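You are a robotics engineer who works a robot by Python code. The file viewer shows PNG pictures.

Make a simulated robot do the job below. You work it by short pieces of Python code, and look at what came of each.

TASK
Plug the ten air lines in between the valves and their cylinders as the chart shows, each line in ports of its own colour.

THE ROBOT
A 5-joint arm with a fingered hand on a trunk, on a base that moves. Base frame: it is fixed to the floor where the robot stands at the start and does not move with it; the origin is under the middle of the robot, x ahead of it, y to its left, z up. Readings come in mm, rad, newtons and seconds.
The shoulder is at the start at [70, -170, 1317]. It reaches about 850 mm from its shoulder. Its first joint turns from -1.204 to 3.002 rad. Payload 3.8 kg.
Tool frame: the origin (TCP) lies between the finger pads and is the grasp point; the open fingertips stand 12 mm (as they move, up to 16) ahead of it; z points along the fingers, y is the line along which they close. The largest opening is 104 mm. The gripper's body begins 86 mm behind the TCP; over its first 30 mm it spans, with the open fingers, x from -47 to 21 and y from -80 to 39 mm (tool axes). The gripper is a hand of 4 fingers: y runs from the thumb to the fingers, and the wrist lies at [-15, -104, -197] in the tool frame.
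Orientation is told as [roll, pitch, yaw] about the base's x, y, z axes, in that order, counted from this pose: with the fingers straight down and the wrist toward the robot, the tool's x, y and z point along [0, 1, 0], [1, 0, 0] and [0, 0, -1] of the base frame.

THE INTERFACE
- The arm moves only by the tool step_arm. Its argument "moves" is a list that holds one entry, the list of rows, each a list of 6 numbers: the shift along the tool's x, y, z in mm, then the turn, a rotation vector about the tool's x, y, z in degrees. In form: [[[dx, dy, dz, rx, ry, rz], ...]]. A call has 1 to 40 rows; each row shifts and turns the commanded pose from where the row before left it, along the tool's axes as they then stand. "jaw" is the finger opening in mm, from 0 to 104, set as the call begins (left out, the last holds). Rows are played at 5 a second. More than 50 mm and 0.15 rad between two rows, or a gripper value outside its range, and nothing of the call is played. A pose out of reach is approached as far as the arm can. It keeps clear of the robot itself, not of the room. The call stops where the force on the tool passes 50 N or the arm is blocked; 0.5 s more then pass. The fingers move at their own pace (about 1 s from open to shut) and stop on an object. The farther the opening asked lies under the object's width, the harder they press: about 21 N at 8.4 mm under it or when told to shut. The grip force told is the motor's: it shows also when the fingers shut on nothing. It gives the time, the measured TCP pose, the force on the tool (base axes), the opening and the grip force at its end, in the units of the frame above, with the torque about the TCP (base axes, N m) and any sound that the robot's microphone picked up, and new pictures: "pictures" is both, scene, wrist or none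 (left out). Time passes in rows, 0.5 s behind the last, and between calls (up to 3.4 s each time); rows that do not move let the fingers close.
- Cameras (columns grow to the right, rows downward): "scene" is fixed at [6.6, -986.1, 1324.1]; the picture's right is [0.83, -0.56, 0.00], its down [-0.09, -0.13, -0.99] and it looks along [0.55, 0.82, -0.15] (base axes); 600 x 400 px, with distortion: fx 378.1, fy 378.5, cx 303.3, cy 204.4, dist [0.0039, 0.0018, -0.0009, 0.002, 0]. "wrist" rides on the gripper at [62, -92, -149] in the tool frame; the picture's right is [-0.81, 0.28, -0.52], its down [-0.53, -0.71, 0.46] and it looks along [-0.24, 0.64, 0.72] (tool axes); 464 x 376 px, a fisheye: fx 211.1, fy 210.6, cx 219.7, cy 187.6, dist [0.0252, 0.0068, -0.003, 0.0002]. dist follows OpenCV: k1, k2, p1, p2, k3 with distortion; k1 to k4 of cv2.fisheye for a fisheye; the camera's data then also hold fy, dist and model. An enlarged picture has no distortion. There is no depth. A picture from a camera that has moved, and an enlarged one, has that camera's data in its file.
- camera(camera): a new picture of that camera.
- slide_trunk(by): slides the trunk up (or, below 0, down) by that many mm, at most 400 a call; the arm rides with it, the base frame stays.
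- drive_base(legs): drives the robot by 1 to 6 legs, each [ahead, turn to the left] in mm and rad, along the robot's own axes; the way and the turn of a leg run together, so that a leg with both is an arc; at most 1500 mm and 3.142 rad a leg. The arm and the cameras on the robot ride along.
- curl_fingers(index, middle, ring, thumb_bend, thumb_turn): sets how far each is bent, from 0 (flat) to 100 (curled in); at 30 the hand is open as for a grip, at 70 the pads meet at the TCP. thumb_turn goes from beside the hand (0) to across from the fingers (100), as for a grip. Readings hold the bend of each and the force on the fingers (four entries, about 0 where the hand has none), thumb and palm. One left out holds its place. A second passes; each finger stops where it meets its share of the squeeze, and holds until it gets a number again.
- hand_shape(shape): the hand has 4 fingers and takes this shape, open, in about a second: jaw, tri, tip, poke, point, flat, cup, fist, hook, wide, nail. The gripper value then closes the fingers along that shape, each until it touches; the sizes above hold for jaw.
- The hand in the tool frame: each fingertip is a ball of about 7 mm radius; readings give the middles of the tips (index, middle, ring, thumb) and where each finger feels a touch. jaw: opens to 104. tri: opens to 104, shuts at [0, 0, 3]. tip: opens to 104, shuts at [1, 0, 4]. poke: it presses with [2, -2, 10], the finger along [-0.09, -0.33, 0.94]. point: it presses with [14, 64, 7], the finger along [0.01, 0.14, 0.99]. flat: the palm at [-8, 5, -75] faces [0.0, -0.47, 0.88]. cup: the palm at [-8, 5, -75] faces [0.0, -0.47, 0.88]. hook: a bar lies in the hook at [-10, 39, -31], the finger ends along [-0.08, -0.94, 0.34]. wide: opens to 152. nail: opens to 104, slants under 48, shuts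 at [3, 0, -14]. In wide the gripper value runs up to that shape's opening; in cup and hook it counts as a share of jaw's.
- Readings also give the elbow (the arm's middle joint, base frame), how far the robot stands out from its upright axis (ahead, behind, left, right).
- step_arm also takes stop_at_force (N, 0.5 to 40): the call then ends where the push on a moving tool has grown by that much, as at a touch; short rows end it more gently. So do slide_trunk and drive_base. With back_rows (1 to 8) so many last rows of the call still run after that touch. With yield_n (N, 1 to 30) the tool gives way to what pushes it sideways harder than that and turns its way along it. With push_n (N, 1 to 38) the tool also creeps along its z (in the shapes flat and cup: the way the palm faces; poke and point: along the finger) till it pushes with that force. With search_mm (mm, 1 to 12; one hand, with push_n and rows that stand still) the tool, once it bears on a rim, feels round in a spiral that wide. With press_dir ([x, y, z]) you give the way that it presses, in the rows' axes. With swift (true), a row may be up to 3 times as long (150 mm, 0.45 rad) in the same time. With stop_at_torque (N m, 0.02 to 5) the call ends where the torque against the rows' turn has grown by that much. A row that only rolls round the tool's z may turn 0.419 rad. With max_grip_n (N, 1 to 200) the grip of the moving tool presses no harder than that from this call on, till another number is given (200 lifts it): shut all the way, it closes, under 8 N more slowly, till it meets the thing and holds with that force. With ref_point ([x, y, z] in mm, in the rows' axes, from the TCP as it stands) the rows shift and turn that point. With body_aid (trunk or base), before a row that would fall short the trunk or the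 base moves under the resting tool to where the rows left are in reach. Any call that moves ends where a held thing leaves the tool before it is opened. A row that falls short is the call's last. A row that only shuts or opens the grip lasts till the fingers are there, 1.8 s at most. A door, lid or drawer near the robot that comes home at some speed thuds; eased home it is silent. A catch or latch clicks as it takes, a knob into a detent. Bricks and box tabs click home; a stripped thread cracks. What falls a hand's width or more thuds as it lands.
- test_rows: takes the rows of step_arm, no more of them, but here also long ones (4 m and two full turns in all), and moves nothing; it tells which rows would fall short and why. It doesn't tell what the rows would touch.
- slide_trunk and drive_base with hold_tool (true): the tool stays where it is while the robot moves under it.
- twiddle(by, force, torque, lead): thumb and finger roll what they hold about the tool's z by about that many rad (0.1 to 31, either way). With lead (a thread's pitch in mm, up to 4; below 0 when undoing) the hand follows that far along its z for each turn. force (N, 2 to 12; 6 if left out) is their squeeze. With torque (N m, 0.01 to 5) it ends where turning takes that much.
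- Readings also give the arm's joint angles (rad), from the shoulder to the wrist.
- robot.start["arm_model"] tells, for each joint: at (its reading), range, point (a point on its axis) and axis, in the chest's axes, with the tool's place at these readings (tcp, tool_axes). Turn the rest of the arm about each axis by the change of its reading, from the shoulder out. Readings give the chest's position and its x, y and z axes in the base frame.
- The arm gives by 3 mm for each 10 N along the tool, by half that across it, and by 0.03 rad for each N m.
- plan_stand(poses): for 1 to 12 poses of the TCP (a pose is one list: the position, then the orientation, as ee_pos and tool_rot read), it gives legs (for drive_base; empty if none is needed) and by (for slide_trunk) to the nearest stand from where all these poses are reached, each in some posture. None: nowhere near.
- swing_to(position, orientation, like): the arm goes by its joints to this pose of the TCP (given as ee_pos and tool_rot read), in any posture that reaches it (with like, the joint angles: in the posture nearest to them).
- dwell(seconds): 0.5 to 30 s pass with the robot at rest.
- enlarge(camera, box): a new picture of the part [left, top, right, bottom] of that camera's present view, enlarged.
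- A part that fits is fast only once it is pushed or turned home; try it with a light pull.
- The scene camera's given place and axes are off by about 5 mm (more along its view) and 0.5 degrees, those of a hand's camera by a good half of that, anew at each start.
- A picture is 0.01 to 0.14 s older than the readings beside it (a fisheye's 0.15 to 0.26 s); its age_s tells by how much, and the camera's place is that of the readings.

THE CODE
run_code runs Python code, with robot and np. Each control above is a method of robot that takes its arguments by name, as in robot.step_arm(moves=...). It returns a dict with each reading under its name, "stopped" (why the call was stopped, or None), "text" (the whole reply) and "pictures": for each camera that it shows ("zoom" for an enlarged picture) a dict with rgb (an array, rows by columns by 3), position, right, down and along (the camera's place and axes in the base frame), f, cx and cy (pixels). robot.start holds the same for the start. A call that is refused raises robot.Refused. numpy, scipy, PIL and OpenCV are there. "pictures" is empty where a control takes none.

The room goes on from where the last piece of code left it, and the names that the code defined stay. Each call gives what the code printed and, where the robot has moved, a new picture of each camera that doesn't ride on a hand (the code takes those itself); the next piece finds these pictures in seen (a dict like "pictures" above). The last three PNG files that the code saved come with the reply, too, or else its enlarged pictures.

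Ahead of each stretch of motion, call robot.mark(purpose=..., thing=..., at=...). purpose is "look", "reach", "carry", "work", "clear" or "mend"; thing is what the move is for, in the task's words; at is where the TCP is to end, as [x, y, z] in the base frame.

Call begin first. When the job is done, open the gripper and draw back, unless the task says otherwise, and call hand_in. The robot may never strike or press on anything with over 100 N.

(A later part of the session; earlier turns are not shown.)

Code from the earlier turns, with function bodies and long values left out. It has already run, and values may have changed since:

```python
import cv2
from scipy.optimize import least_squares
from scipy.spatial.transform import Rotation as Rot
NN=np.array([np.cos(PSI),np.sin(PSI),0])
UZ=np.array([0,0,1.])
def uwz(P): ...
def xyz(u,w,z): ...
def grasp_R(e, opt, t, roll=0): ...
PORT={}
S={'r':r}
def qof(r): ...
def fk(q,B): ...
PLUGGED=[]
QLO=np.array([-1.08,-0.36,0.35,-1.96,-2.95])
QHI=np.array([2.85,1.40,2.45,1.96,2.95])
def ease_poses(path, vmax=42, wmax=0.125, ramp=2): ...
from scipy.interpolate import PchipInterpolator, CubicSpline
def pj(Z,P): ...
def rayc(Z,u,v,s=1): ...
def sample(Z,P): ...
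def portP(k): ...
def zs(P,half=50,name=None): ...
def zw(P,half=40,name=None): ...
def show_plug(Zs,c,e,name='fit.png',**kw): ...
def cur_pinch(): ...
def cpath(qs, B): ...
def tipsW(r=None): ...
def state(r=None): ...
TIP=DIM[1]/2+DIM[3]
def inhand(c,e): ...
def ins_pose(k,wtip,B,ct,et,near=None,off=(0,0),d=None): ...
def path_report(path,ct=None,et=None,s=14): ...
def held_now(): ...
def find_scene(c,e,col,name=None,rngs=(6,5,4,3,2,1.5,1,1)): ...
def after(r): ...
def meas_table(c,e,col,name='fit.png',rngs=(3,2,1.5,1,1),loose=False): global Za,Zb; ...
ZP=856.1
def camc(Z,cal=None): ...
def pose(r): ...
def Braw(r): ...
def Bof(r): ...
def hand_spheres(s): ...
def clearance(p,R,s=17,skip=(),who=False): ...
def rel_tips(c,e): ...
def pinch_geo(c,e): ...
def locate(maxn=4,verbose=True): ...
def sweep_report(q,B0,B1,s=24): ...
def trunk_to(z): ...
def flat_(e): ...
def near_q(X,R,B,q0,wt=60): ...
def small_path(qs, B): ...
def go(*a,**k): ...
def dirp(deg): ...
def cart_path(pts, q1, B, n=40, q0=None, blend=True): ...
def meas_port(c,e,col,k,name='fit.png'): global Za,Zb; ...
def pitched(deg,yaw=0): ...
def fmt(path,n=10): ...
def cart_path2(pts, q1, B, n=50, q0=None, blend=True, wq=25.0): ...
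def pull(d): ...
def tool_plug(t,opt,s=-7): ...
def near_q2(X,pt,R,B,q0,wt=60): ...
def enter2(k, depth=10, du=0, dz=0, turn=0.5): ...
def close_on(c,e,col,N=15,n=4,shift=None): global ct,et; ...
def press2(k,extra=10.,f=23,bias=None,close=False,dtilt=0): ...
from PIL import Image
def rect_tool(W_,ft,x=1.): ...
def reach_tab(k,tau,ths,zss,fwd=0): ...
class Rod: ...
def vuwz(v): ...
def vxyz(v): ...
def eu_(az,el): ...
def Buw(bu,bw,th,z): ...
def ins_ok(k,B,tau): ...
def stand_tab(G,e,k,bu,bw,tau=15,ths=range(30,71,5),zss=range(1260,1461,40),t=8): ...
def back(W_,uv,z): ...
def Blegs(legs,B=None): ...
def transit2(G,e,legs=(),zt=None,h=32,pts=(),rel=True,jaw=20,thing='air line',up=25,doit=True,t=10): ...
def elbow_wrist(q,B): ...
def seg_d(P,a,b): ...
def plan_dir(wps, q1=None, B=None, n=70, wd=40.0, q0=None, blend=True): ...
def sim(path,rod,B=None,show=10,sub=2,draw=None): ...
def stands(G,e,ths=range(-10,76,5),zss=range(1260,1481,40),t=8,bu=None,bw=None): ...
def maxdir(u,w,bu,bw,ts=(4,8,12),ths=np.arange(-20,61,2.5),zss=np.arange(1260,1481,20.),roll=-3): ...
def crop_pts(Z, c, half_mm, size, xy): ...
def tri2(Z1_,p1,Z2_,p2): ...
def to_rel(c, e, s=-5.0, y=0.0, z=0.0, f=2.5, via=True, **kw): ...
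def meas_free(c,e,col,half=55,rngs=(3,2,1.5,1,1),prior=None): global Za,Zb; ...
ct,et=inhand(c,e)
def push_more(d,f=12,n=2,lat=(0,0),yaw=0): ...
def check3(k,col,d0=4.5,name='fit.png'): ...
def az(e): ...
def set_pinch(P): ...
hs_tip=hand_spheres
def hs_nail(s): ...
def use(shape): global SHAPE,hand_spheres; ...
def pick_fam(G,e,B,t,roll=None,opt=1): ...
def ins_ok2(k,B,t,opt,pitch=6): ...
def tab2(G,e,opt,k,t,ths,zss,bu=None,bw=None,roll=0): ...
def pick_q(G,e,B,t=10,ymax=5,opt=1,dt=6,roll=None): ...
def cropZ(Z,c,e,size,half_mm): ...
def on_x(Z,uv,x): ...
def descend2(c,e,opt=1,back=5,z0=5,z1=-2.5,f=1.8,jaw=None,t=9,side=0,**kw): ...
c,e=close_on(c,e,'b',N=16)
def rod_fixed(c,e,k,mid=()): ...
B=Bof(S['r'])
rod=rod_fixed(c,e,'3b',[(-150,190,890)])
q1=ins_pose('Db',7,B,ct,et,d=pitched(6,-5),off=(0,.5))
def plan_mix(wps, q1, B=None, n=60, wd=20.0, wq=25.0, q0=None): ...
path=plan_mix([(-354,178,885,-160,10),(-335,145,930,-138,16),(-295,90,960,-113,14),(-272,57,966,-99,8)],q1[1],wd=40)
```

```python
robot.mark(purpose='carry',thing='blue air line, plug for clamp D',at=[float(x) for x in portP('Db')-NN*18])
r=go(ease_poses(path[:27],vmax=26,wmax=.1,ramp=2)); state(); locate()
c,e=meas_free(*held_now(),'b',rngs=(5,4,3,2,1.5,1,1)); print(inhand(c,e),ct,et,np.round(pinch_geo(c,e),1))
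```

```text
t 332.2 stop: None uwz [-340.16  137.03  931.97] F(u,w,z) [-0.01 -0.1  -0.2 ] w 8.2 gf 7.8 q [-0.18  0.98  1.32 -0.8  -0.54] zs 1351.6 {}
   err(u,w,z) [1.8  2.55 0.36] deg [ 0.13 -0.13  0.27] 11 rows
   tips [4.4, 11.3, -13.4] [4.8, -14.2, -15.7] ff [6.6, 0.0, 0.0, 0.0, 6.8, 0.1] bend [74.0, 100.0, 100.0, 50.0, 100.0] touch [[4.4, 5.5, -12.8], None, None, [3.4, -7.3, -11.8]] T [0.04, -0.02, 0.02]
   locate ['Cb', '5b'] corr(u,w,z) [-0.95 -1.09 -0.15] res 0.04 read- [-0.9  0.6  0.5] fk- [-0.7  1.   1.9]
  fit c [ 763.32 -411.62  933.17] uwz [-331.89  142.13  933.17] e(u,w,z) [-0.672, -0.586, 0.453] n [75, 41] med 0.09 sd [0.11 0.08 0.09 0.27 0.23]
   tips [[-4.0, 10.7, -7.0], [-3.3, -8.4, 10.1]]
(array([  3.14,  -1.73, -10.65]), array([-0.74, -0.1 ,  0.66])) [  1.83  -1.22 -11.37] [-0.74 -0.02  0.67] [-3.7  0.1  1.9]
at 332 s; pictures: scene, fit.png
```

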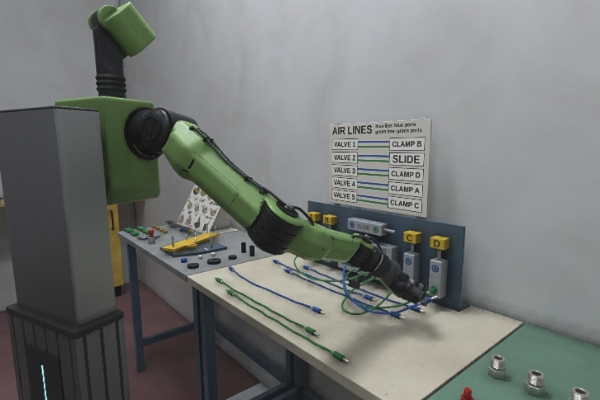

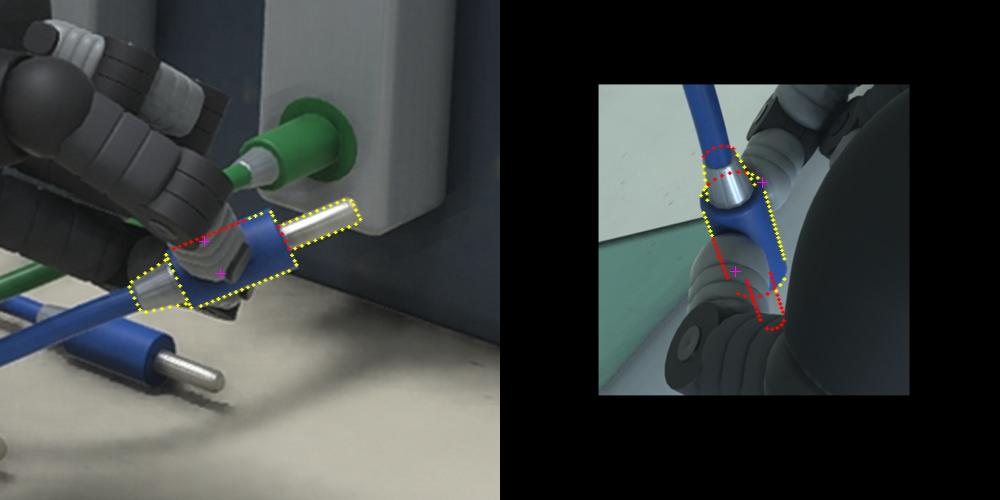

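```python
ct,et=inhand(c,e); B=Bof(S['r']); q1=ins_pose('Db',7,B,ct,et,d=pitched(7,-6),off=(0,.5)); print(np.degrees(q1[0]),q1[1])
path=plan_mix([(-297,92,958,-116,17),(-272,57,965,-101,10)],q1[1],wd=40,n=40); path_report(path,ct,et)
r=go(ease_poses(path,vmax=24,wmax=.1,ramp=2),max_grip_n=200); state(); locate()
if r['stopped'] is None: c,e=meas_free(*held_now(),'b',rngs=(5,4,3,2,1.5,1,1)); ct,et=inhand(c,e); print(ct,et,np.round(pinch_geo(c,e),1),'TIP',uwz(c+e*TIP)-[PORT['Db'][0],0,PORT['Db'][1]],np.degrees(np.arccos(e@NN)))
```

```text
-79.23855503420033 [ 0.38  0.74  1.03 -1.03 -1.91]
[[-353, 124, 947], [-342, 110, 955], [-331, 96, 962], [-320, 81, 966], [-309, 66, 969], [-297, 51, 970], [-284, 37, 970], [-275, 21, 970]]
min clr wall 21 table 58 plugs 23 tip w min 7 z min 947
t 334.9 stop: None uwz [-271.25   29.19  964.06] F(u,w,z) [-0.46 -0.55 -0.1 ] w 8.4 gf 10.0 q [ 0.38  0.73  1.03 -1.03 -1.92] zs 1350.8 {}
   err(u,w,z) [ 1.63  0.83 -0.79] deg [-0.04  0.14  0.22] 12 rows
   tips [4.4, 11.3, -13.4] [4.1, -14.0, -15.3] ff [8.8, 0.1, 0.0, 0.0, 8.8, 0.0] bend [74.0, 100.0, 100.0, 50.0, 100.0] touch [[2.7, 6.1, -12.2], None, None, [2.1, -8.1, -11.6]] T [-0.01, -0.03, 0.0]
   locate [] corr(u,w,z) [-0.52 -1.03  1.12] res None read- [0.1 0.  0.1] fk- [ 1.  -0.4  1. ]
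  fit c [ 860.69 -333.83  967.28] uwz [-265.2    36.84  967.28] e(u,w,z) [-0.074, -0.993, 0.093] n [61, 41] med 0.1 sd [0.15 0.05 0.07 0.17 0.19]
   tips [[-3.9, 3.2, -11.9], [-3.2, 0.2, 13.3]]
[  2.74  -1.19 -10.69] [-0.76 -0.07  0.65] [-3.5  0.4  1.8] TIP [ 2.22  6.36 -0.36] 6.83740109660241
at 335 s; pictures: scene, fit.png
```

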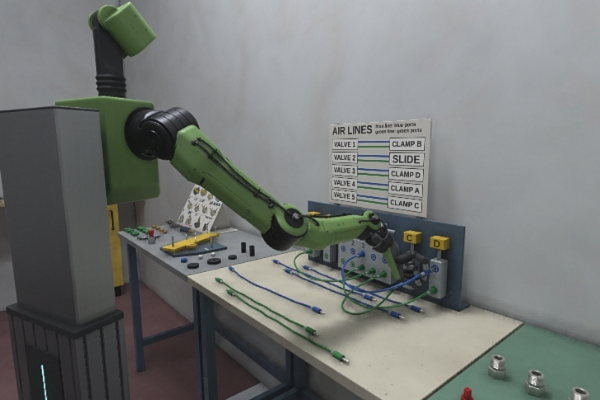

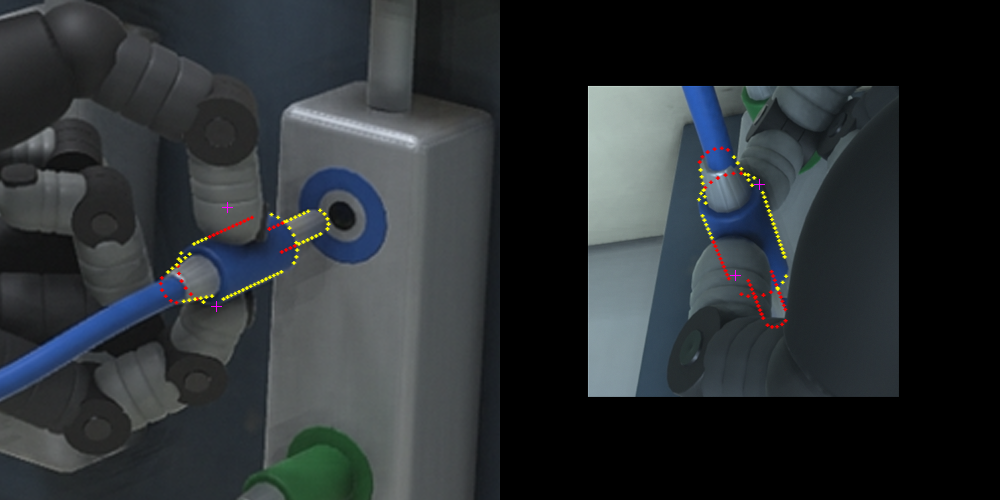

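```python
robot.mark(purpose='work',thing='blue plug into clamp D',at=[float(x) for x in portP('Db')-NN*18])
r=go(enter2('Db',depth=11,turn=.9),stop_at_force=4.5); state(); locate(); c,e=meas_port(*held_now(),'b','Db'); print(inhand(c,e),np.round(pinch_geo(c,e),1))
```

```text
end q [ 0.5   0.72  0.89 -1.01 -2.08] clr [12. 80. 24.] (7, 3, 2) hand tilt 39.1
t 336.8 stop: stopped in row 6: the force on the tool changed by as much as was asked; the commanded pose now lies on the row's line, as far along as the tool got uwz [-275.36   13.56  966.9 ] F(u,w,z) [-0.01 -1.    0.3 ] w 8.3 gf 17.8 q [ 0.48  0.72  0.91 -1.02 -2.07] zs 1350.9 {}
   err(u,w,z) [ 0.64  2.66 -0.98] deg [-0.14 -0.38 -0.23] 6 rows
   tips [3.0, 10.8, -13.8] [4.1, -14.0, -15.3] ff [14.3, 0.1, 0.1, 0.0, 15.2, 0.1] bend [74.0, 100.0, 100.0, 50.0, 100.0] touch [[1.1, 6.1, -10.2], None, None, [0.9, -8.0, -9.4]] T [0.04, -0.05, -0.01]
   locate [] corr(u,w,z) [-0.19 -0.6   0.72] res None read- [-0.1  0.4 -0.7] fk- [ 0.7 -0.5  1.5]
  fit c [ 875.13 -336.3   969.77] uwz [-269.23   22.75  969.77] e(u,w,z) [-0.017, -0.999, 0.031] n [44, 39] med 0.1 sd [0.22 0.07 0.07 0.21 0.25]
   depth 7.9 off-axis 2.0 tips [[-2.1, 4.0, -10.9], [-1.9, 0.6, 13.8]]
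(array([  3.51,  -0.69, -11.3 ]), array([-0.77, -0.08,  0.64])) [-2.   1.1  2.5]
at 337 s; pictures: scene, fit.png
```

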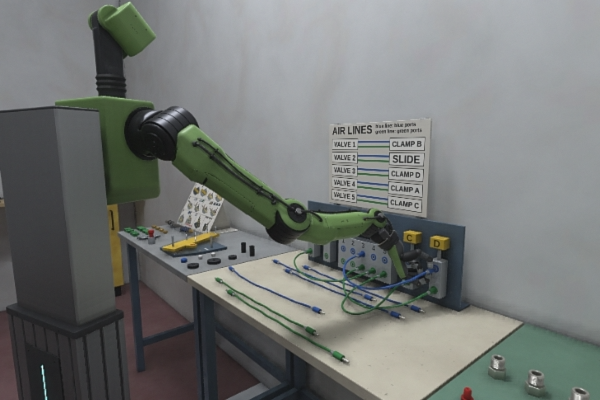

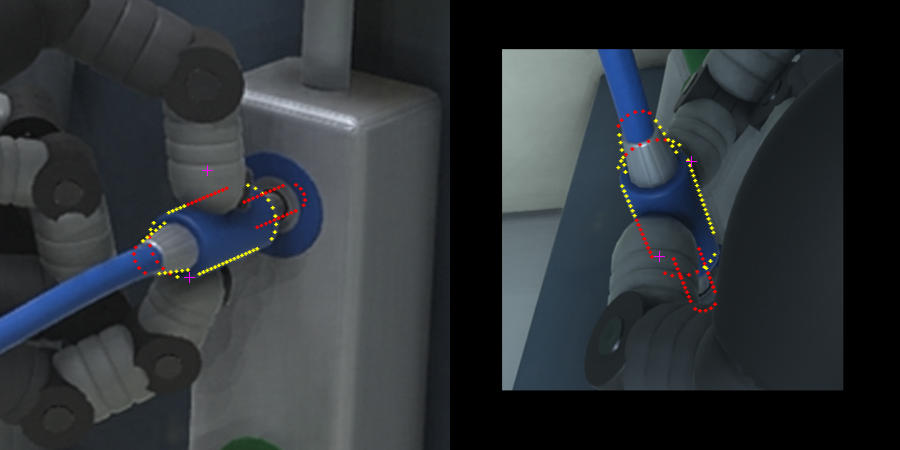

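```python
ct,et=inhand(c,e); r=press2('Db',extra=8,bias=0.5); print(r.get('heard'))
```

```text
end q [ 0.59  0.7   0.76 -0.95 -2.13] clr [ 3. 80. 24.] (7, 3, 2) hand tilt 39.5
t 338.4 stop: None uwz [-275.83    3.56  965.73] F(u,w,z) [-2.6  15.68  2.4 ] w 9.5 gf 21.3 q [ 0.57  0.7   0.79 -0.97 -2.13] zs 1350.6 {}
   err(u,w,z) [ 0.47  9.15 -2.47] deg [-0.07  0.4  -0.35] 6 rows
   tips [3.2, 10.0, -14.2] [5.6, -14.4, -15.8] ff [19.6, 0.0, 0.1, 0.1, 24.0, 0.0] bend [75.0, 100.0, 100.0, 50.0, 100.0] touch [[0.3, 5.3, -9.8], None, None, [3.9, -9.4, -11.8]] T [0.04, 0.01, 0.08]
None
at 338 s; pictures: scene
```

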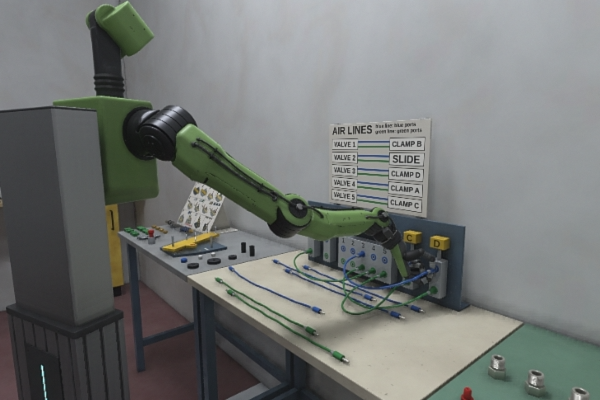

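```python
r=push_more(4.5,f=10,lat=(-.7,.7))
```

```text
clr [ 1. 79. 23.]
t 339.3 stop: None uwz [-276.22   -1.55  966.29] F(u,w,z) [-0.94 16.2   2.2 ] w 9.6 gf 21.0 q [ 0.59  0.7   0.75 -0.94 -2.14] zs 1350.6 {'heard': 'snap'}
   err(u,w,z) [ 0.27 -0.58 -0.11] deg [-0.2   0.13  0.25] 2 rows
   tips [3.2, 10.0, -14.2] [5.6, -14.4, -15.8] ff [20.2, 0.0, 0.0, 0.0, 23.5, 0.1] bend [75.0, 100.0, 100.0, 50.0, 100.0] touch [[0.0, 4.6, -10.1], None, None, [4.9, -9.2, -13.1]] T [0.0, 0.04, 0.09]
snap
at 339 s; pictures: scene
```

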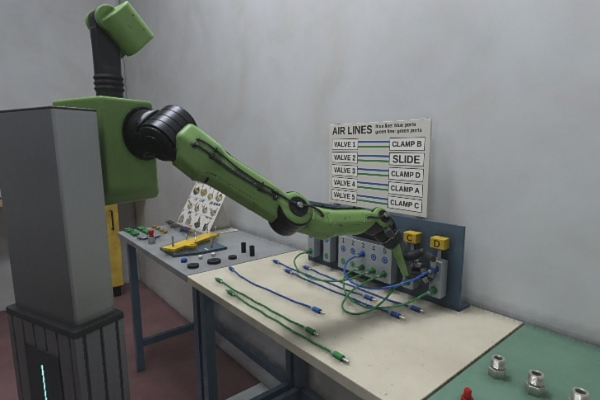

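```python
r=check3('Db','b',d0=5.5)
```

```text
t 340.4 stop: None uwz [-276.29    3.76  967.51] F(u,w,z) [ 1.68 -6.72  0.4 ] w 7.6 gf 20.5 q [ 0.52  0.72  0.85 -0.98 -2.09] zs 1350.9 {}
   err(u,w,z) [ 0.45 -9.21  0.26] deg [ 0.09 -0.51  0.35] 3 rows
   tips [4.0, 10.7, -13.9] [3.2, -13.0, -14.9] ff [14.6, 0.0, 0.0, 0.0, 14.7, 0.0] bend [74.0, 100.0, 100.0, 50.0, 100.0] touch [[1.7, 5.5, -10.8], None, None, [0.8, -8.1, -12.4]] T [0.02, 0.01, -0.1]
   locate [] corr(u,w,z) [-1.54 -0.42  1.65] res None read- [ 0.5 -0.4  0.6] fk- [ 0.1 -1.1  1. ]
  fit c [ 885.92 -337.72  972.22] uwz [-271.82   12.19  972.22] e(u,w,z) [-0.002, -1.0, 0.03] n [32, 37] med 0.09 sd [0.26 0.07 0.08 0.24 0.31]
   depth 18.5 off-axis 1.7 tips [[-3.9, 3.6, -11.8], [-2.3, 1.2, 11.8]]
at 340 s; pictures: scene, fit.png
```

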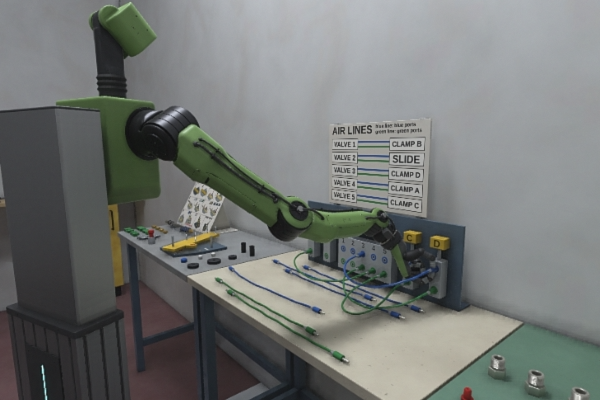

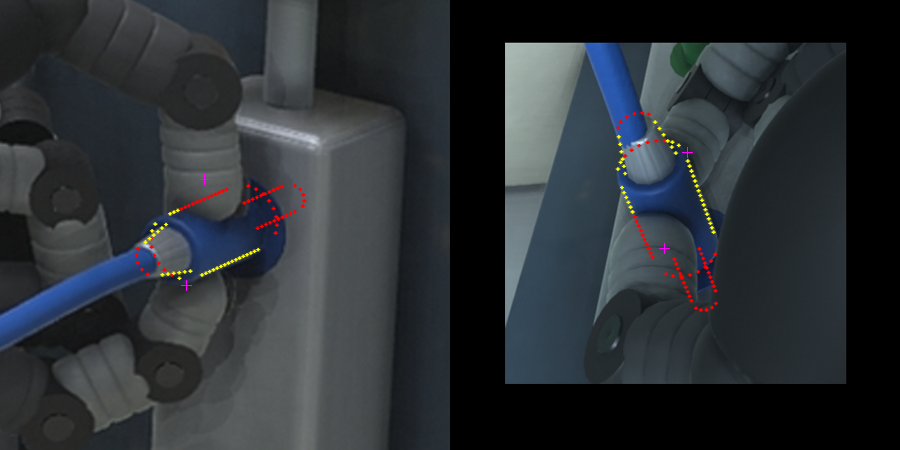

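```python
PLUGGED.append('Db'); p,R=pose(S['r']); X=p+R@np.array([0,0,-50.]); Za=zs(X,50); Ca=cropZ(Za,X,np.zeros(3),900,80); im=(255*(cv2.resize(Ca['rgb'],(900,900))/255.)**.6).astype(np.uint8).copy()
def draw_sph(im,Cz,H):
    o,M=camc(Cz)
    for i,h in enumerate(H):
        P=p+R@h[:3]; uv=pj(Cz,P); rr=np.linalg.norm(pj(Cz,P+M[:,0]*h[3])-uv); cv2.circle(im,tuple(int(x) for x in uv),int(rr),(255,255,0),1); cv2.putText(im,str(i),tuple(int(x) for x in uv),0,.45,(255,0,0))
draw_sph(im,Ca,hand_spheres(11.7)[:24]); Image.fromarray(im).save('a.png'); print(R.T@(camc(Za)[0]-p))
```

```text
[1055.03 -397.6  -248.18]
at 340 s; pictures: a.png
```

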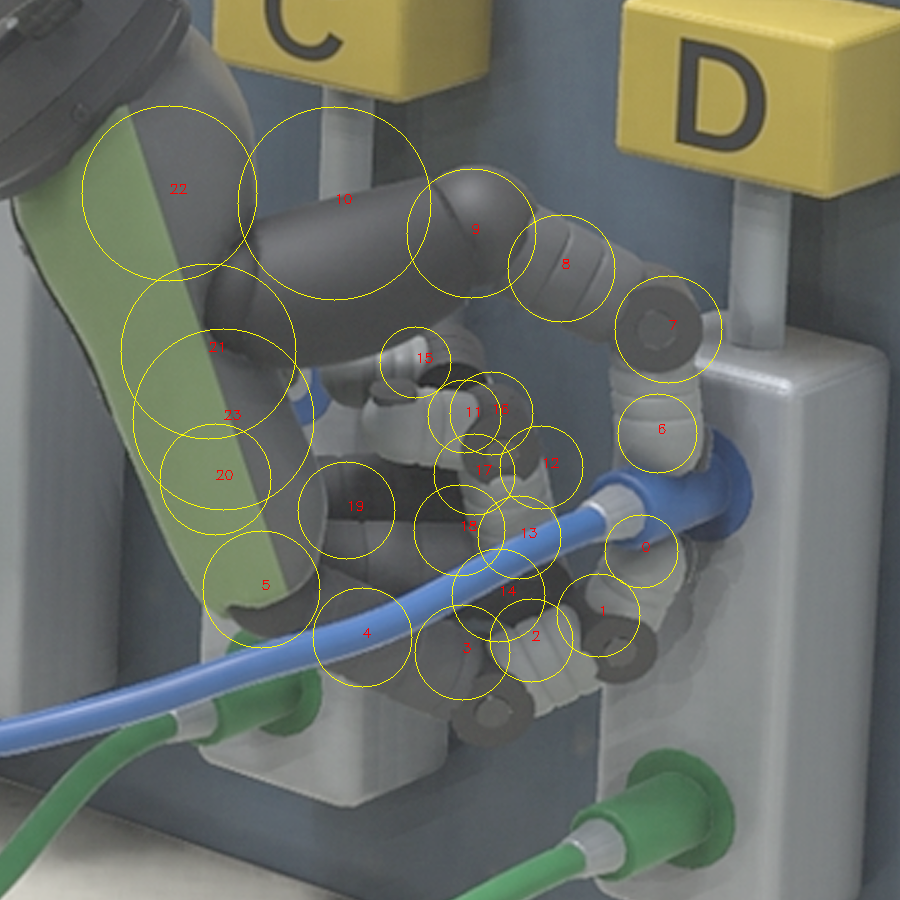

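```python
print(on_x(Ca,(620,650),11),on_x(Ca,(492,708),13),on_x(Ca,(657,328),12),on_x(Ca,(478,228),3),on_x(Ca,(370,640),8),S['r']['fingertips'])
def hs_nail(s):
    H=hs_tip(s); h=s/2; g=h-5.8
    H[:10]=[(3,h+5,-13.9,7),(4,29+g,-16.5,7.8),(4.5,36+g*.85,-28,7.5),(5,43+g*.7,-39,8.2),(8,36+g*.4,-58,9.5),(12,29,-80,11),(3,-h-7,-15,7.8),(3,-33-g,-18.5,9),(3,-42-g*.8,-38,10),(3,-51-g*.5,-56,12)]
    return H
use('nail')
def roll_tab(k,opt,t,plugged,rolls=range(-80,51,10),s=12):
    global PLUGGED
    sv=PLUGGED; PLUGGED=list(sv)+list(plugged); out=[]
    for ro in rolls:
        R_=grasp_R(NN,opt,np.radians(t),np.radians(ro)); m=[]
        for w in (-18,-7,5): a,b=tool_plug(t,opt,-5); m.append(clearance(xyz(PORT[k][0],w,PORT[k][1])-R_@(a+b*TIP),R_,s,skip=(k,)))
        m=np.min(m,0); out.append(f'{ro}:{m[0]:.0f}/{m[2]:.0f}')
    PLUGGED=sv; print(k,'A' if opt>0 else 'B',t,plugged,' '.join(out))
roll_tab('4b',1,15,[]); roll_tab('4b',1,15,['5b']); roll_tab('4b',1,30,['5b']); roll_tab('4b',-1,42,[]); roll_tab('5b',1,15,['4b','Cb']); roll_tab('Cb',-1,42,[]); roll_tab('Cb',-1,42,['5b']);
roll_tab('2g',1,25,['4b']); roll_tab('2g',-1,42,[]); roll_tab('2g',1,25,['1g']); roll_tab('1g',1,25,['2g']); roll_tab('1g',-1,42,['2g']); roll_tab('1g',-1,42,['2g','Bg']); roll_tab('2b',1,20,['2g','1g']); roll_tab('2b',-1,42,['2g','1g']); roll_tab('1b',1,20,['2b','2g','1g','Sb']); roll_tab('1b',-1,42,['2b','Bb','Bg','1g'])
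```

```text
[ 11.   28.2 -14.9] [ 13.   43.3 -35.3] [ 12.  -35.3 -21.3] [  3.  -45.1 -54.1] [  8.   36.6 -58.3] [[4.0, 10.7, -13.9], [-9.0, -2.1, -58.6], [-25.5, -3.6, -66.8], [3.2, -13.0, -14.9]]
4b A 15 [] -80:-16/-14 -70:-6/-2 -60:-1/6 -50:-3/-0 -40:-9/-8 -30:9/-15 -20:9/-9 -10:3/-3 0:9/-2 10:9/2 20:9/7 30:9/12 40:9/18 50:9/15
4b A 15 ['5b'] -80:-16/-14 -70:-6/-2 -60:-1/6 -50:-3/-0 -40:-9/-8 -30:9/-15 -20:9/-9 -10:3/-3 0:9/-2 10:9/-4 20:9/-8 30:9/-11 40:9/-6 50:9/-5
4b A 30 ['5b'] -80:10/-10 -70:10/-3 -60:10/5 -50:10/2 -40:10/-6 -30:10/-14 -20:10/-11 -10:10/-3 0:10/-2 10:10/-4 20:10/-8 30:10/-12 40:10/-5 50:10/-6
4b B 42 [] -80:-1/-6 -70:-1/-12 -60:-1/-10 -50:-1/-9 -40:-1/-11 -30:-1/-8 -20:-1/-9 -10:-1/-6 0:-1/-1 10:-1/3 20:-1/7 30:-1/11 40:-1/16 50:-1/10
5b A 15 ['4b', 'Cb'] -80:-20/-14 -70:-25/-11 -60:-25/-10 -50:-25/-9 -40:-15/-8 -30:-20/-15 -20:-22/-9 -10:1/-3 0:9/-2 10:9/2 20:9/7 30:9/12 40:9/9 50:9/0
Cb B 42 [] -80:6/19 -70:4/24 -60:3/27 -50:3/32 -40:5/37 -30:7/42 -20:8/46 -10:9/41 0:6/34 10:2/25 20:1/18 30:-0/16 40:0/16 50:1/7
Cb B 42 ['5b'] -80:6/-9 -70:4/1 -60:3/14 -50:3/24 -40:5/29 -30:7/28 -20:8/30 -10:9/35 0:6/34 10:2/25 20:1/18 30:-0/16 40:0/16 50:1/7
2g A 25 ['4b'] -80:10/32 -70:10/28 -60:9/12 -50:9/19 -40:10/13 -30:5/6 -20:3/1 -10:2/1 0:4/-6 10:10/-4 20:10/-10 30:10/-11 40:10/-5 50:7/-6
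2g B 42 [] -80:-1/30 -70:-1/25 -60:-1/20 -50:-1/16 -40:-1/9 -30:-1/5 -20:-1/-0 -10:-1/-1 0:-1/-3 10:-1/-6 20:-1/-12 30:-1/-10 40:-1/-3 50:-1/-2
2g A 25 ['1g'] -80:10/9 -70:10/11 -60:9/8 -50:9/1 -40:10/-7 -30:5/-15 -20:3/-10 -10:2/-3 0:4/-6 10:10/-4 20:10/-10 30:10/-11 40:10/-5 50:7/-6
1g A 25 ['2g'] -80:10/32 -70:9/13 -60:2/-16 -50:2/-2 -40:2/18 -30:2/13 -20:3/8 -10:5/4 0:2/2 10:7/-4 20:10/-7 30:10/-11 40:10/-5 50:7/-6
1g B 42 ['2g'] -80:8/31 -70:7/29 -60:6/27 -50:5/23 -40:5/17 -30:4/11 -20:2/5 -10:2/1 0:-1/-3 10:-1/-6 20:-1/-12 30:-1/-10 40:-1/-3 50:-1/4
1g B 42 ['2g', 'Bg'] -80:8/-1 -70:7/-10 -60:6/-1 -50:5/12 -40:5/17 -30:4/11 -20:2/5 -10:2/1 0:-1/-3 10:-1/-6 20:-1/-12 30:-1/-10 40:-1/-3 50:-1/4
2b A 20 ['2g', '1g'] -80:-0/-14 -70:4/-3 -60:0/6 -50:1/13 -40:5/18 -30:-10/13 -20:-10/8 -10:9/4 0:9/2 10:9/-4 20:9/-8 30:9/-11 40:9/-6 50:9/-6
2b B 42 ['2g', '1g'] -80:-1/4 -70:-1/5 -60:-1/6 -50:-1/11 -40:-1/17 -30:-1/11 -20:-1/5 -10:-1/1 0:-1/-3 10:-1/-6 20:-1/-12 30:-1/-10 40:-1/-3 50:-1/5
1b A 20 ['2b', '2g', '1g', 'Sb'] -80:-11/-2 -70:-12/-19 -60:-12/13 -50:-12/19 -40:-3/18 -30:-12/13 -20:-9/8 -10:9/4 0:9/2 10:9/-4 20:9/-8 30:9/-11 40:9/-6 50:9/-6
1b B 42 ['2b', 'Bb', 'Bg', '1g'] -80:8/-5 -70:7/-1 -60:6/-9 -50:5/-1 -40:5/12 -30:4/11 -20:2/5 -10:2/1 0:-1/-3 10:-1/-6 20:-1/-12 30:-1/-10 40:-1/-3 50:-1/5
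at 340 s; pictures: none, as the robot has not moved
```

```python
def hs_nail(s):
    H=hs_tip(s); h=s/2; g=h-5.8
    H[:10]=[(3,h+5,-13.9,7),(4,28.5+g,-15.3,7.5),(4.5,36+g*.85,-25.5,7.2),(5,43.3+g*.7,-35.5,7.8),(8,36.5+g*.4,-58,9.5),(12,29,-80,11),(3,-h-7,-15,7.8),(3,-35-g,-21,8.6),(3,-41-g*.8,-38,9.5),(3,-47-g*.5,-55,12)]
    return H
use('nail')
c1l,e1l,_=find_scene(xyz(238,45,ZP),dirp(-3),'b',name='fit.png'); print(az(e1l)); G=c1l-5*e1l
tab2(G,e1l,1,'Ab',12,range(30,61,5),(1310,1350,1390,1430))
```

```text
fit c [793.44 162.82 856.05] uwz [235.83  49.46 856.05] e(u,w,z) [1.0, -0.026, -0.014] n [72] med 0.06 sd [0.53 0.8  0.31 0.43 0.24]
-1.5
Ab t 12                     1310                     1350                     1390                     1430
th  30      y -3|r38 e0.8 c16/5      y -2|r38 e0.7 c16/5                   y -2|.                   y -1|.
th  35      y -6|r35 e0.9 c16/5      y -5|r35 e0.8 c16/5      y -4|r35 e0.7 c16/5                   y -3|.
th  40      y-11|r31 e1.0 c16/5      y -9|r31 e0.9 c16/5      y -7|r31 e0.8 c16/5      y -5|r32 e0.6 c16/5
th  45      y-15|r26 e1.1 c16/5      y-13|r27 e1.0 c16/5      y-10|r27 e0.8 c16/5      y -8|r28 e0.7 c16/5
th  50                   y-22|.      y-18|r22 e1.0 c16/5      y-14|r22 e0.9 c16/5      y-11|r23 e0.7 c16/5
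th  55                   y-30|.      y-24|r17 e1.0 c16/5      y-19|r17 e0.9 c16/5      y-14|r19 e0.8 c16/5
th  60                      .|.                   y-34|.      y-26|r12 e0.9 c16/5      y-19|r13 e0.8 c16/5
at 340 s; pictures: fit.png
```

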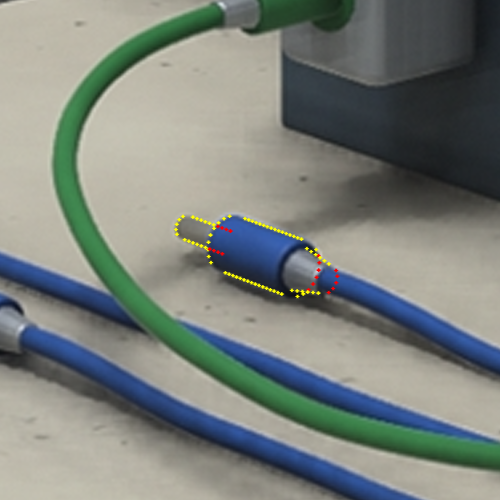

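```python
def rel_path(offs,B=None):
    B=B or Bof(S['r']); X=cur_pinch(); R=pose(S['r'])[1]; q=qof(S['r']); qs=[q]
    for o in offs: q=near_q(X+vxyz(o),R,B,q); qs.append(q)
    return qs
def transit3(G,e,opt=1,t=12,offs=(),pts=(),h=32,jaw=22,legs=(),zt=None,thing='air line',doit=True,side=0,dt=6,vmax=55):
    B0=Bof(S['r']); dz=0 if zt is None else zt-Braw(S['r'])[3]; P_=[xyz(*x) for x in pts]
    def hov():
        B1=Blegs(legs); B1[3]+=0 if zt is None else zt-Braw(S['r'])[3]; tt,y,qp=pick_q(G+UZ,e,B1,t,opt=opt,dt=dt); qh=near_q(G+h*UZ+side*np.cross(UZ,e),fk(qp,B1)[1],B1,qp); print('   pick t',tt,'yaw',round(y,1),qp,'base',np.round(uwz(np.r_[B1[:2],0])[:2]),round(np.degrees(B1[2]),1)); return qh,B1
    qh,B1=hov(); path=[]; qs=qof(S['r']); Bm=B0.copy()
    if len(offs): qr=rel_path(offs); path=cpath(qr,B0); qs=qr[-1]; fmt(path,3); path_report(path,s=jaw)
    if dz>8: Bm[3]+=dz
    path2=cart_path2(P_,qh,Bm,q0=qs,blend=not len(offs) and dz<=8); fmt(path2,6); path_report(path2,s=jaw); sweep_report(qh,Bm,B1); print('   Q',cart_path2.Q.min(0),cart_path2.Q.max(0),'elbow z',int(min(elbow_wrist(q,B1 if dz<0 else Bm)[2][2] for q in cart_path2.Q[-1 if dz<0 else 0:])))
    if not doit: return
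    if len(offs):
        robot.mark(purpose='clear',thing='plug of the air line',at=[float(x) for x in path[-1][0]])
        go([pose(S['r'])]+ease_poses(path,vmax=26,ramp=1),jaw=jaw,max_grip_n=200)
    robot.mark(purpose='reach',thing=thing,at=[float(x) for x in G])
    if dz>8: trunk_to(zt)
    qh,B1=hov() if dz>8 else (qh,B1)
    go(ease_poses(cart_path2(P_,qh,Bof(S['r'])),vmax=vmax,wmax=.2,ramp=2),swift=True,jaw=jaw)
    if len(legs): after(robot.drive_base(legs=[[float(a),float(b)] for a,b in legs]))
    if dz<-8: trunk_to(zt)
    locate()
kw=dict(opt=1,t=12,offs=[(20,4,1),(32,16,25),(40,36,70)],pts=[(-110,130,1075),(90,120,1030),(210,65,965)],h=58,jaw=21,thing='blue air line, valve 4 to clamp A')
transit3(G,e1l,doit=False,**kw)
```

```text
pick t 12.0 yaw -1.2 [ 0.53  0.1   1.   -0.86  0.48] base [181. 746.] 28.2
    [[-269, 14, 971], [-242, 23, 981], [-233, 36, 1010], [-229, 50, 1041]]
min clr wall -0 table 70 plugs 1
    [[-229, 50, 1041], [-157, 114, 1069], [-79, 130, 1073], [12, 126, 1054], [100, 118, 1026], [181, 83, 990], [228, 52, 926], [231, 50, 914]]
min clr wall 12 table 59 plugs 26
sweep clr [12. 59. 26.] from [231.  49. 900.] to [231.  49. 900.]
   Q [ 0.3   0.11  1.22 -1.82 -1.98] [ 0.52  0.78  1.93 -1.07  0.48] elbow z 1054
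at 340 s; pictures: none, as the robot has not moved
```

```python
transit3(G,e1l,**kw); state(); c,e=meas_table(c1l,e1l,'b'); print(rel_tips(c,e).round(1).tolist())
Za=zs(c); Zb=zw(c,70); show_plug([Za,Zb],c,e,name='a.png',size=650,hand=None,half_mm=95,extra=tipsW())
```

```text
pick t 12.0 yaw -1.2 [ 0.53  0.1   1.   -0.86  0.48] base [181. 746.] 28.2
    [[-269, 14, 971], [-242, 23, 981], [-233, 36, 1010], [-229, 50, 1041]]
min clr wall -0 table 70 plugs 1
    [[-229, 50, 1041], [-157, 114, 1069], [-79, 130, 1073], [12, 126, 1054], [100, 118, 1026], [181, 83, 990], [228, 52, 926], [231, 50, 914]]
min clr wall 12 table 59 plugs 26
sweep clr [12. 59. 26.] from [231.  49. 900.] to [231.  49. 900.]
   Q [ 0.3   0.11  1.22 -1.82 -1.98] [ 0.52  0.78  1.93 -1.07  0.48] elbow z 1054
t 343.3 stop: None uwz [-234.65   44.24 1038.79] F(u,w,z) [0.47 0.65 0.2 ] w 21.2 gf 0.1 q [ 0.35  0.77  1.36 -1.38 -1.97] zs 1350.6 {}
   err(u,w,z) [ 3.63  4.62 -0.95] deg [ 0.4  -0.03 -0.36] 6 rows
t 347.2 stop: None uwz [227.3   52.24 898.93] F(u,w,z) [-0.24  0.53  0.3 ] w 21.2 gf 0.1 q [ 0.51  0.11  1.23 -1.08  0.48] zs 1350.7 {}
   err(u,w,z) [-3.93  1.02 -1.07] deg [-0.25  0.07 -0.1 ] 17 rows
   locate ['Ab'] corr(u,w,z) [-1.14  0.49 -0.15] res 0.01 read- [-0.3  2.2  1.2] fk- [1.  1.6 1.5]
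   tips [3.2, 18.0, -13.3] [1.8, -19.0, -14.8] ff [0.0, 0.1, 0.0, 0.0, 0.0, 0.1] bend [72.0, 93.0, 95.0, 50.0, 100.0] touch None T [0.0, -0.01, 0.01]
  fit c [793.7  163.12 855.93] uwz [236.1   49.16 855.93] e(u,w,z) [1.0, -0.017, -0.011] n [71, 60] med 0.05 sd [0.07 0.11 0.07 0.21 0.2 ]
[[-10.9, -14.5, 56.4], [-11.1, 22.5, 57.5]]
at 347 s; pictures: scene, fit.png, a.png
```

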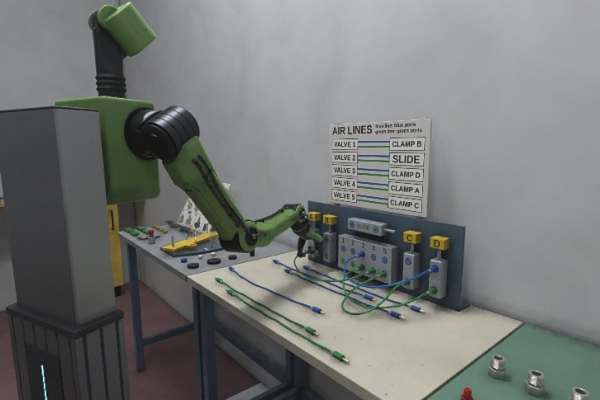

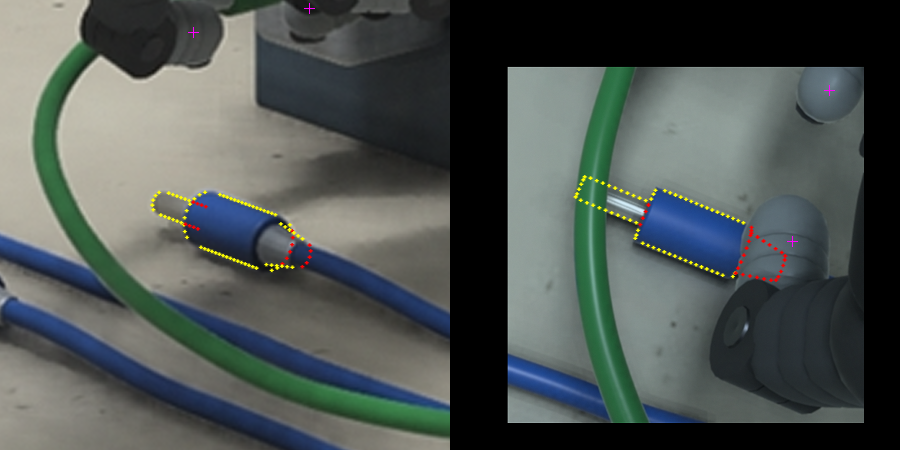

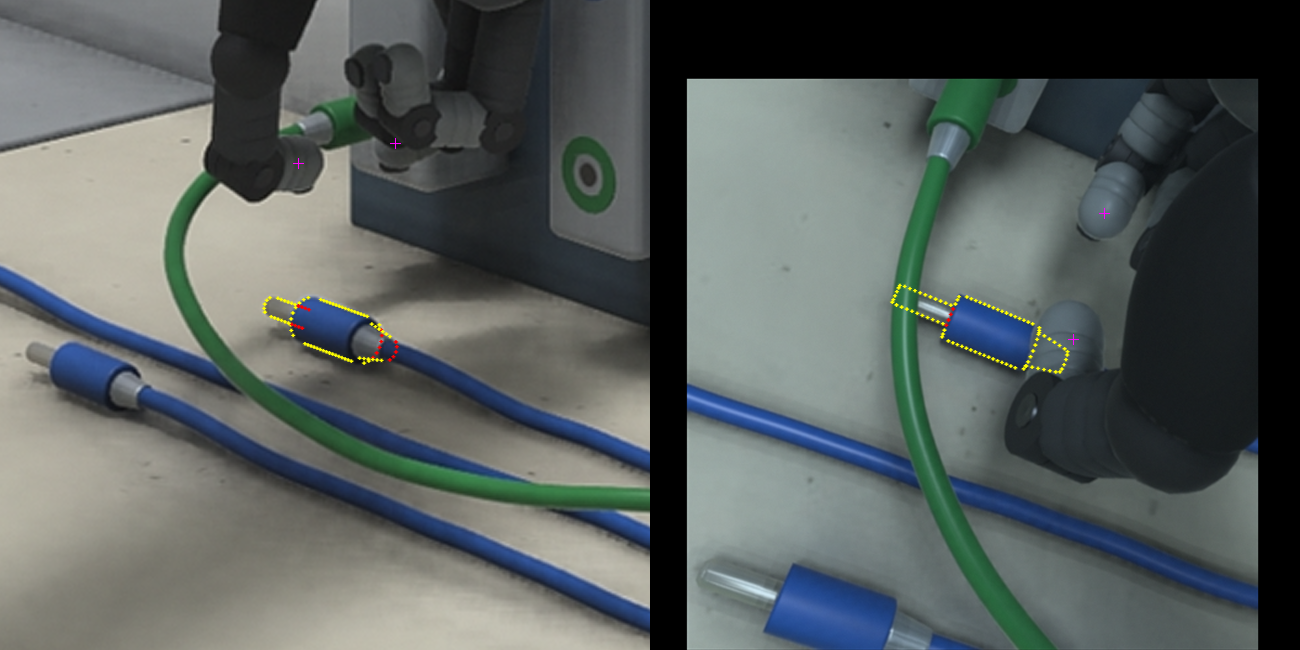

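```python
Ca,Cb_=cropZ(Za,c,e,650,95),cropZ(Zb,c,e,650,95)
def on_z(Z,uv,z): o,d=rayc(Z,*uv); return o+d*(z-o[2])/d[2]
def colour_at(Z,P,col):
    f=sample(Z,np.array(P)[None])[0].astype(float); return ((f[:,2]-(f[:,0]+f[:,1])/2) if col=='b' else (f[:,1]-(f[:,0]+f[:,2])/2))/(f.max(1)+25)
for uv in ((255,330),(262,420),(285,485),(325,570),(385,640)):
    zz=np.arange(865,912,.5); P=np.array([on_z(Cb_,uv,z) for z in zz]); m=colour_at(Za,P,'g')>.25; print(uv,np.round(uwz(P[m].mean(0))) if m.any() else None,m.sum())
print([np.round(uwz(on_z(Cb_,uv,852))) for uv in ((330,498),(430,535),(530,570))])
```

```text
(255, 330) [261.  79. 901.] 10
(262, 420) [252.  95. 896.] 14
(285, 485) [241. 102. 881.] 61
(325, 570) [227. 116. 886.] 41
(385, 640) [213. 125. 891.] 59
[array([224.,  93., 852.]), array([195.,  93., 852.]), array([164.,  93., 852.])]
at 347 s; pictures: none, as the robot has not moved
```

```python
def near_hover(c,e,col,opt,t,h=13,back=5,side=0,**kw):
    B=Bof(S['r']); G=c-back*e+side*np.cross(UZ,e); tt,y,qp=pick_q(G+UZ,e,B,t,opt=opt,**kw); pt=np.array(S['r']['fingertips'])[[0,3]].mean(0); qh=near_q2(G+h*UZ,pt,fk(qp,B)[1],B,qp); print('   t',tt,'yaw',round(y,1))
    H=(cur_pinch()-G)[2]; r=go(ease_poses(cart_path([G+UZ*(H+h)/2],qh,B),vmax=16,wmax=.08,ramp=1),stop_at_force=4); locate(); c,e=meas_table(c,e,col); print('   tips',rel_tips(c,e).round(1).tolist()); return c,e
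c,e=near_hover(c,e,'b',1,12,side=-1.5)
```

```text
t 12.0 yaw -1.7
t 349.6 stop: None uwz [233.04  46.25 852.44] F(u,w,z) [-0.23  0.63  0.  ] w 21.2 gf 0.1 q [ 0.55  0.1   1.01 -0.9   0.47] zs 1350.7 {}
   err(u,w,z) [ 1.53 -0.97 -2.28] deg [-0.15  0.26  0.03] 4 rows
   locate ['Ab', 'Bb'] corr(u,w,z) [-3.22 -0.04  0.51] res 0.01 read- [1.4 2.3 1.6] fk- [0.9 2.8 1.8]
  fit c [794.24 162.92 855.52] uwz [235.84  48.65 855.52] e(u,w,z) [1.0, -0.013, -0.018] n [29, 63] med 0.1 sd [0.12 0.11 0.14 0.41 0.52]
   tips [[-6.5, -20.5, 10.9], [-6.9, 16.5, 12.2]]
at 350 s; pictures: scene, fit.png
```

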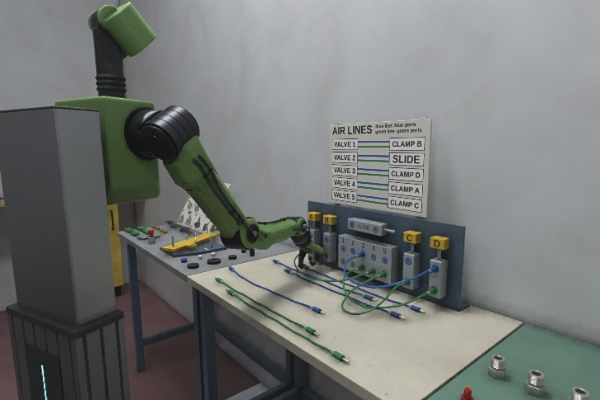

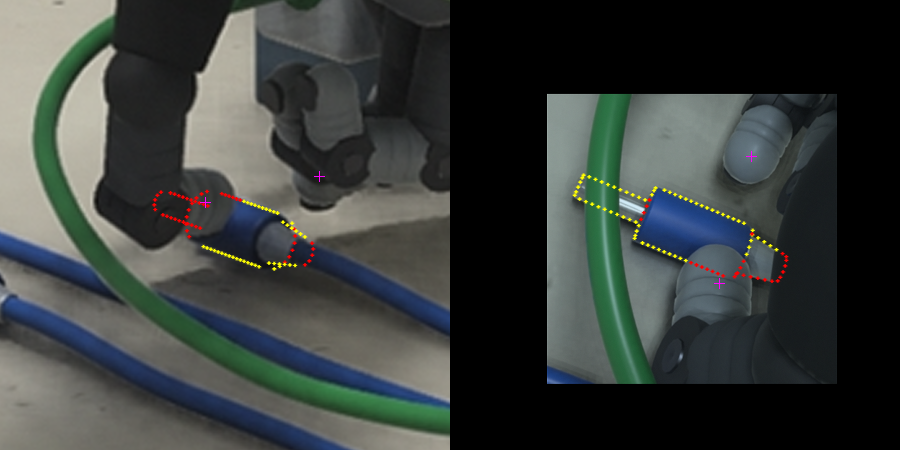

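```python
def touch_down2(c,e,s=-6,y=0.,z1=-2.2,f=1.8):
    B=Bof(S['r']); R=pose(S['r'])[1]; m=np.array(S['r']['fingertips'])[[0,3]].mean(0); a=np.cross(UZ,flat_(e)); X0=tipsW().mean(0); X=c+e*s+a*y; q=qof(S['r']); qs=[]; h=(X0-X)[2]; d=X-X0; d[2]=0
    zz=[z for z in np.arange(h-3,4.5,-3.)]+list(np.arange(4,z1-.01,-.8))
    for i,z in enumerate(zz): q=near_q2(X0+d*min(1,(i+1)/2)+UZ*(z-h),m,R,B,q); qs.append(q)
    r=go(small_path(qs,B),stop_at_force=f); state(); locate(); T=rel_tips(c,e); print('   tips',T.round(1).tolist()); return T
T=touch_down2(c,e,s=-6,y=-1.2)
if T[:,2].mean()<3 and abs(T[:,1].mean())<3.5: c,e=close_on(c,e,'b',N=16)
```

```text
t 352.3 stop: stopped in row 10: the force on the tool changed by as much as was asked; the commanded pose now lies on the row's line, as far along as the tool got uwz [233.72  45.91 842.3 ] F(u,w,z) [0.23 0.28 0.3 ] w 20.5 gf 0.2 q [ 0.56  0.1   0.95 -0.85  0.47] zs 1350.6 {}
   err(u,w,z) [ 3.47 -1.17  2.54] deg [ 0.01 -0.06  0.05] 10 rows
   tips [2.7, 17.0, -13.3] [1.8, -19.0, -14.8] ff [0.2, 0.0, 0.0, 0.0, 0.0, 0.1] bend [72.0, 93.0, 95.0, 50.0, 100.0] touch None T [0.0, 0.02, 0.0]
   locate ['Ab', 'Bb'] corr(u,w,z) [-2.07 -0.32 -0.27] res 0.04 read- [0.6 1.6 1.5] fk- [1.4 2.4 2.1]
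   tips [[-4.8, -20.1, -0.2], [-4.9, 15.9, 1.3]]
t 353.8 stop: None uwz [233.47  45.7  841.82] F(u,w,z) [ 0.01  0.1  -0.2 ] w 8.6 gf 16.2 q [ 0.56  0.1   0.95 -0.84  0.47] zs 1350.6 {}
   err(u,w,z) [ 1.81  0.02 -0.14] deg [-0.03 -0.04  0.03] 4 rows
   tips [2.8, 10.7, -13.8] [3.7, -13.2, -16.0] ff [13.0, 0.0, 0.1, 0.0, 13.0, 0.0] bend [75.0, 98.0, 100.0, 50.0, 100.0] touch [[2.7, 5.8, -15.2], None, None, [2.6, -7.6, -15.5]] T [0.01, 0.0, -0.02]
   locate ['Ab', 'Bb'] corr(u,w,z) [-2.08  0.1  -0.29] res 0.04 read- [1.  1.7 1.5] fk- [1.6 2.6 2. ]
  fit c [796.28 162.9  855.91] uwz [235.59  46.63 855.91] e(u,w,z) [1.0, 0.006, -0.002] n [26, 51] med 0.08 sd [0.15 0.1  0.13 0.43 0.43]
   s,y,d [-4.   0.5  0.8] et [ 0.98 -0.05  0.21] [[-4.9, -11.5, -0.4], [-3.2, 12.4, 2.0]]
at 354 s; pictures: scene, fit.png
```

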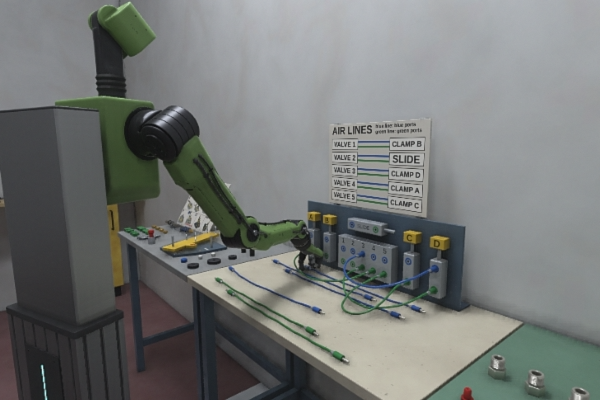

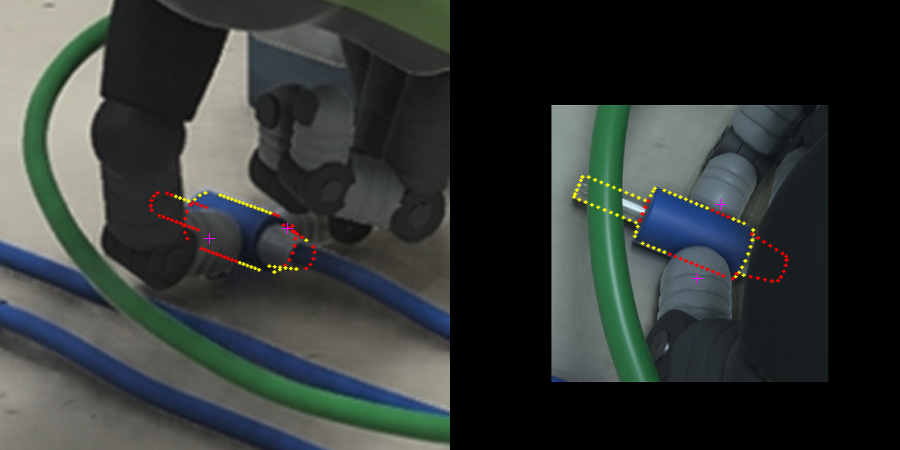

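```python
B=Bof(S['r']); rod1=Rod([uwz(c),(100,55,852),(-100,57,852),(-245,51,856)],EI=3.5e6)
for _ in range(3): rod1.step(uwz(c),vuwz(e))
q1=ins_pose('Ab',7,B,ct,et,d=pitched(7,3),off=(0,.5)); print(np.degrees(q1[0]),q1[1])
wps=[(224,50,885,0,8),(218,62,940,5,20),(280,170,1010,15,32),(360,310,1090,25,42),(385,400,1190,25,52),(365,300,1140,-20,45),(310,160,1030,-60,28),(274,70,975,-84,12)]
path=plan_dir(wps,q1[1],n=90,wd=30); ro=sim(path,rod1,show=15)
```

```text
40.884543087147584 [ 0.76  0.04  1.05 -1.55  2.05]
   end mismatch [ 0.17  0.07  0.7  -2.61  4.02]
   [236, 47, 856] az,el 0 0 M(y,z) [-4, 5] far ([-245, 51, 856], -177) q [0.56, 0.1, 0.95, -0.84, 0.48] elbow z 1077
   [220, 54, 913] az,el 0 12 M(y,z) [-4, 7] far ([-254, 51, 856], -177) q [0.29, 0.15, 1.33, -0.51, 0.65] elbow z 1034
   [226, 80, 961] az,el 6 22 M(y,z) [-6, 3] far ([-235, 52, 856], -178) q [0.14, 0.15, 1.47, -0.21, 0.75] elbow z 1020
   [264, 142, 995] az,el 13 29 M(y,z) [-6, 4] far ([-176, 57, 856], -169) q [0.0, 0.04, 1.64, -0.06, 0.72] elbow z 1009
   [301, 204, 1029] az,el 17 34 M(y,z) [-6, 3] far ([-114, 73, 856], -162) q [-0.12, -0.17, 1.7, 0.22, 0.59] elbow z 1012
   [338, 264, 1060] az,el 27 37 M(y,z) [-8, -4] far ([-47, 98, 856], -157) q [-0.04, -0.36, 1.3, 1.09, 0.45] elbow z 1030
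   [352, 314, 1098] az,el 46 29 M(y,z) [-6, -19] far ([0, 118, 858], -156) q [0.29, -0.36, 0.74, 1.92, 0.49] elbow z 1052
   [329, 330, 1154] az,el 68 20 M(y,z) [2, -34] far ([32, 128, 861], -159) q [0.32, -0.36, 0.91, 1.96, 0.81] elbow z 1056
   [326, 329, 1166] az,el 67 19 M(y,z) [-2, -34] far ([43, 131, 861], -161) q [0.33, -0.36, 0.94, 1.96, 0.79] elbow z 1057
   [346, 302, 1147] az,el 40 26 M(y,z) [-18, -25] far ([43, 132, 857], -159) q [0.36, -0.36, 0.81, 1.96, 0.34] elbow z 1062
   [353, 271, 1123] az,el -5 21 M(y,z) [-24, -21] far ([41, 133, 856], -134) q [0.4, -0.36, 0.7, 1.96, -0.4] elbow z 1067
   [338, 230, 1087] az,el -28 5 M(y,z) [-27, -23] far ([38, 134, 856], -121) q [0.48, -0.28, 0.49, 1.96, -0.82] elbow z 1072
   [317, 183, 1048] az,el -28 -7 M(y,z) [-19, -30] far ([37, 133, 856], -110) q [0.47, -0.18, 0.46, 1.78, -0.83] elbow z 1065
   [298, 134, 1013] az,el -3 -9 M(y,z) [-7, -41] far ([35, 132, 856], -96) q [0.32, -0.08, 0.78, 1.27, -0.34] elbow z 1037
   [282, 82, 977] az,el -7 50 M(y,z) [-19, 9] far ([-82, 201, 856], -156) q [0.2, 0.04, 1.44, -0.28, 1.17] elbow z 1022
   [268, 37, 967] az,el -87 7 M(y,z) [37, 4] far ([-94, 207, 856], -175) q [0.76, 0.04, 1.05, -1.55, 2.05] elbow z 1123
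   max M [42. 47.] hose-arm 6
[[266, 47, 856], [250, 76, 966], [313, 191, 1034], [370, 307, 1094], [332, 360, 1176], [372, 311, 1157], [365, 216, 1091], [331, 137, 1013], [274, 18, 976]]
min clr wall 8 table -23 plugs 28 tip w min 7 z min 856
at 354 s; pictures: none, as the robot has not moved
```

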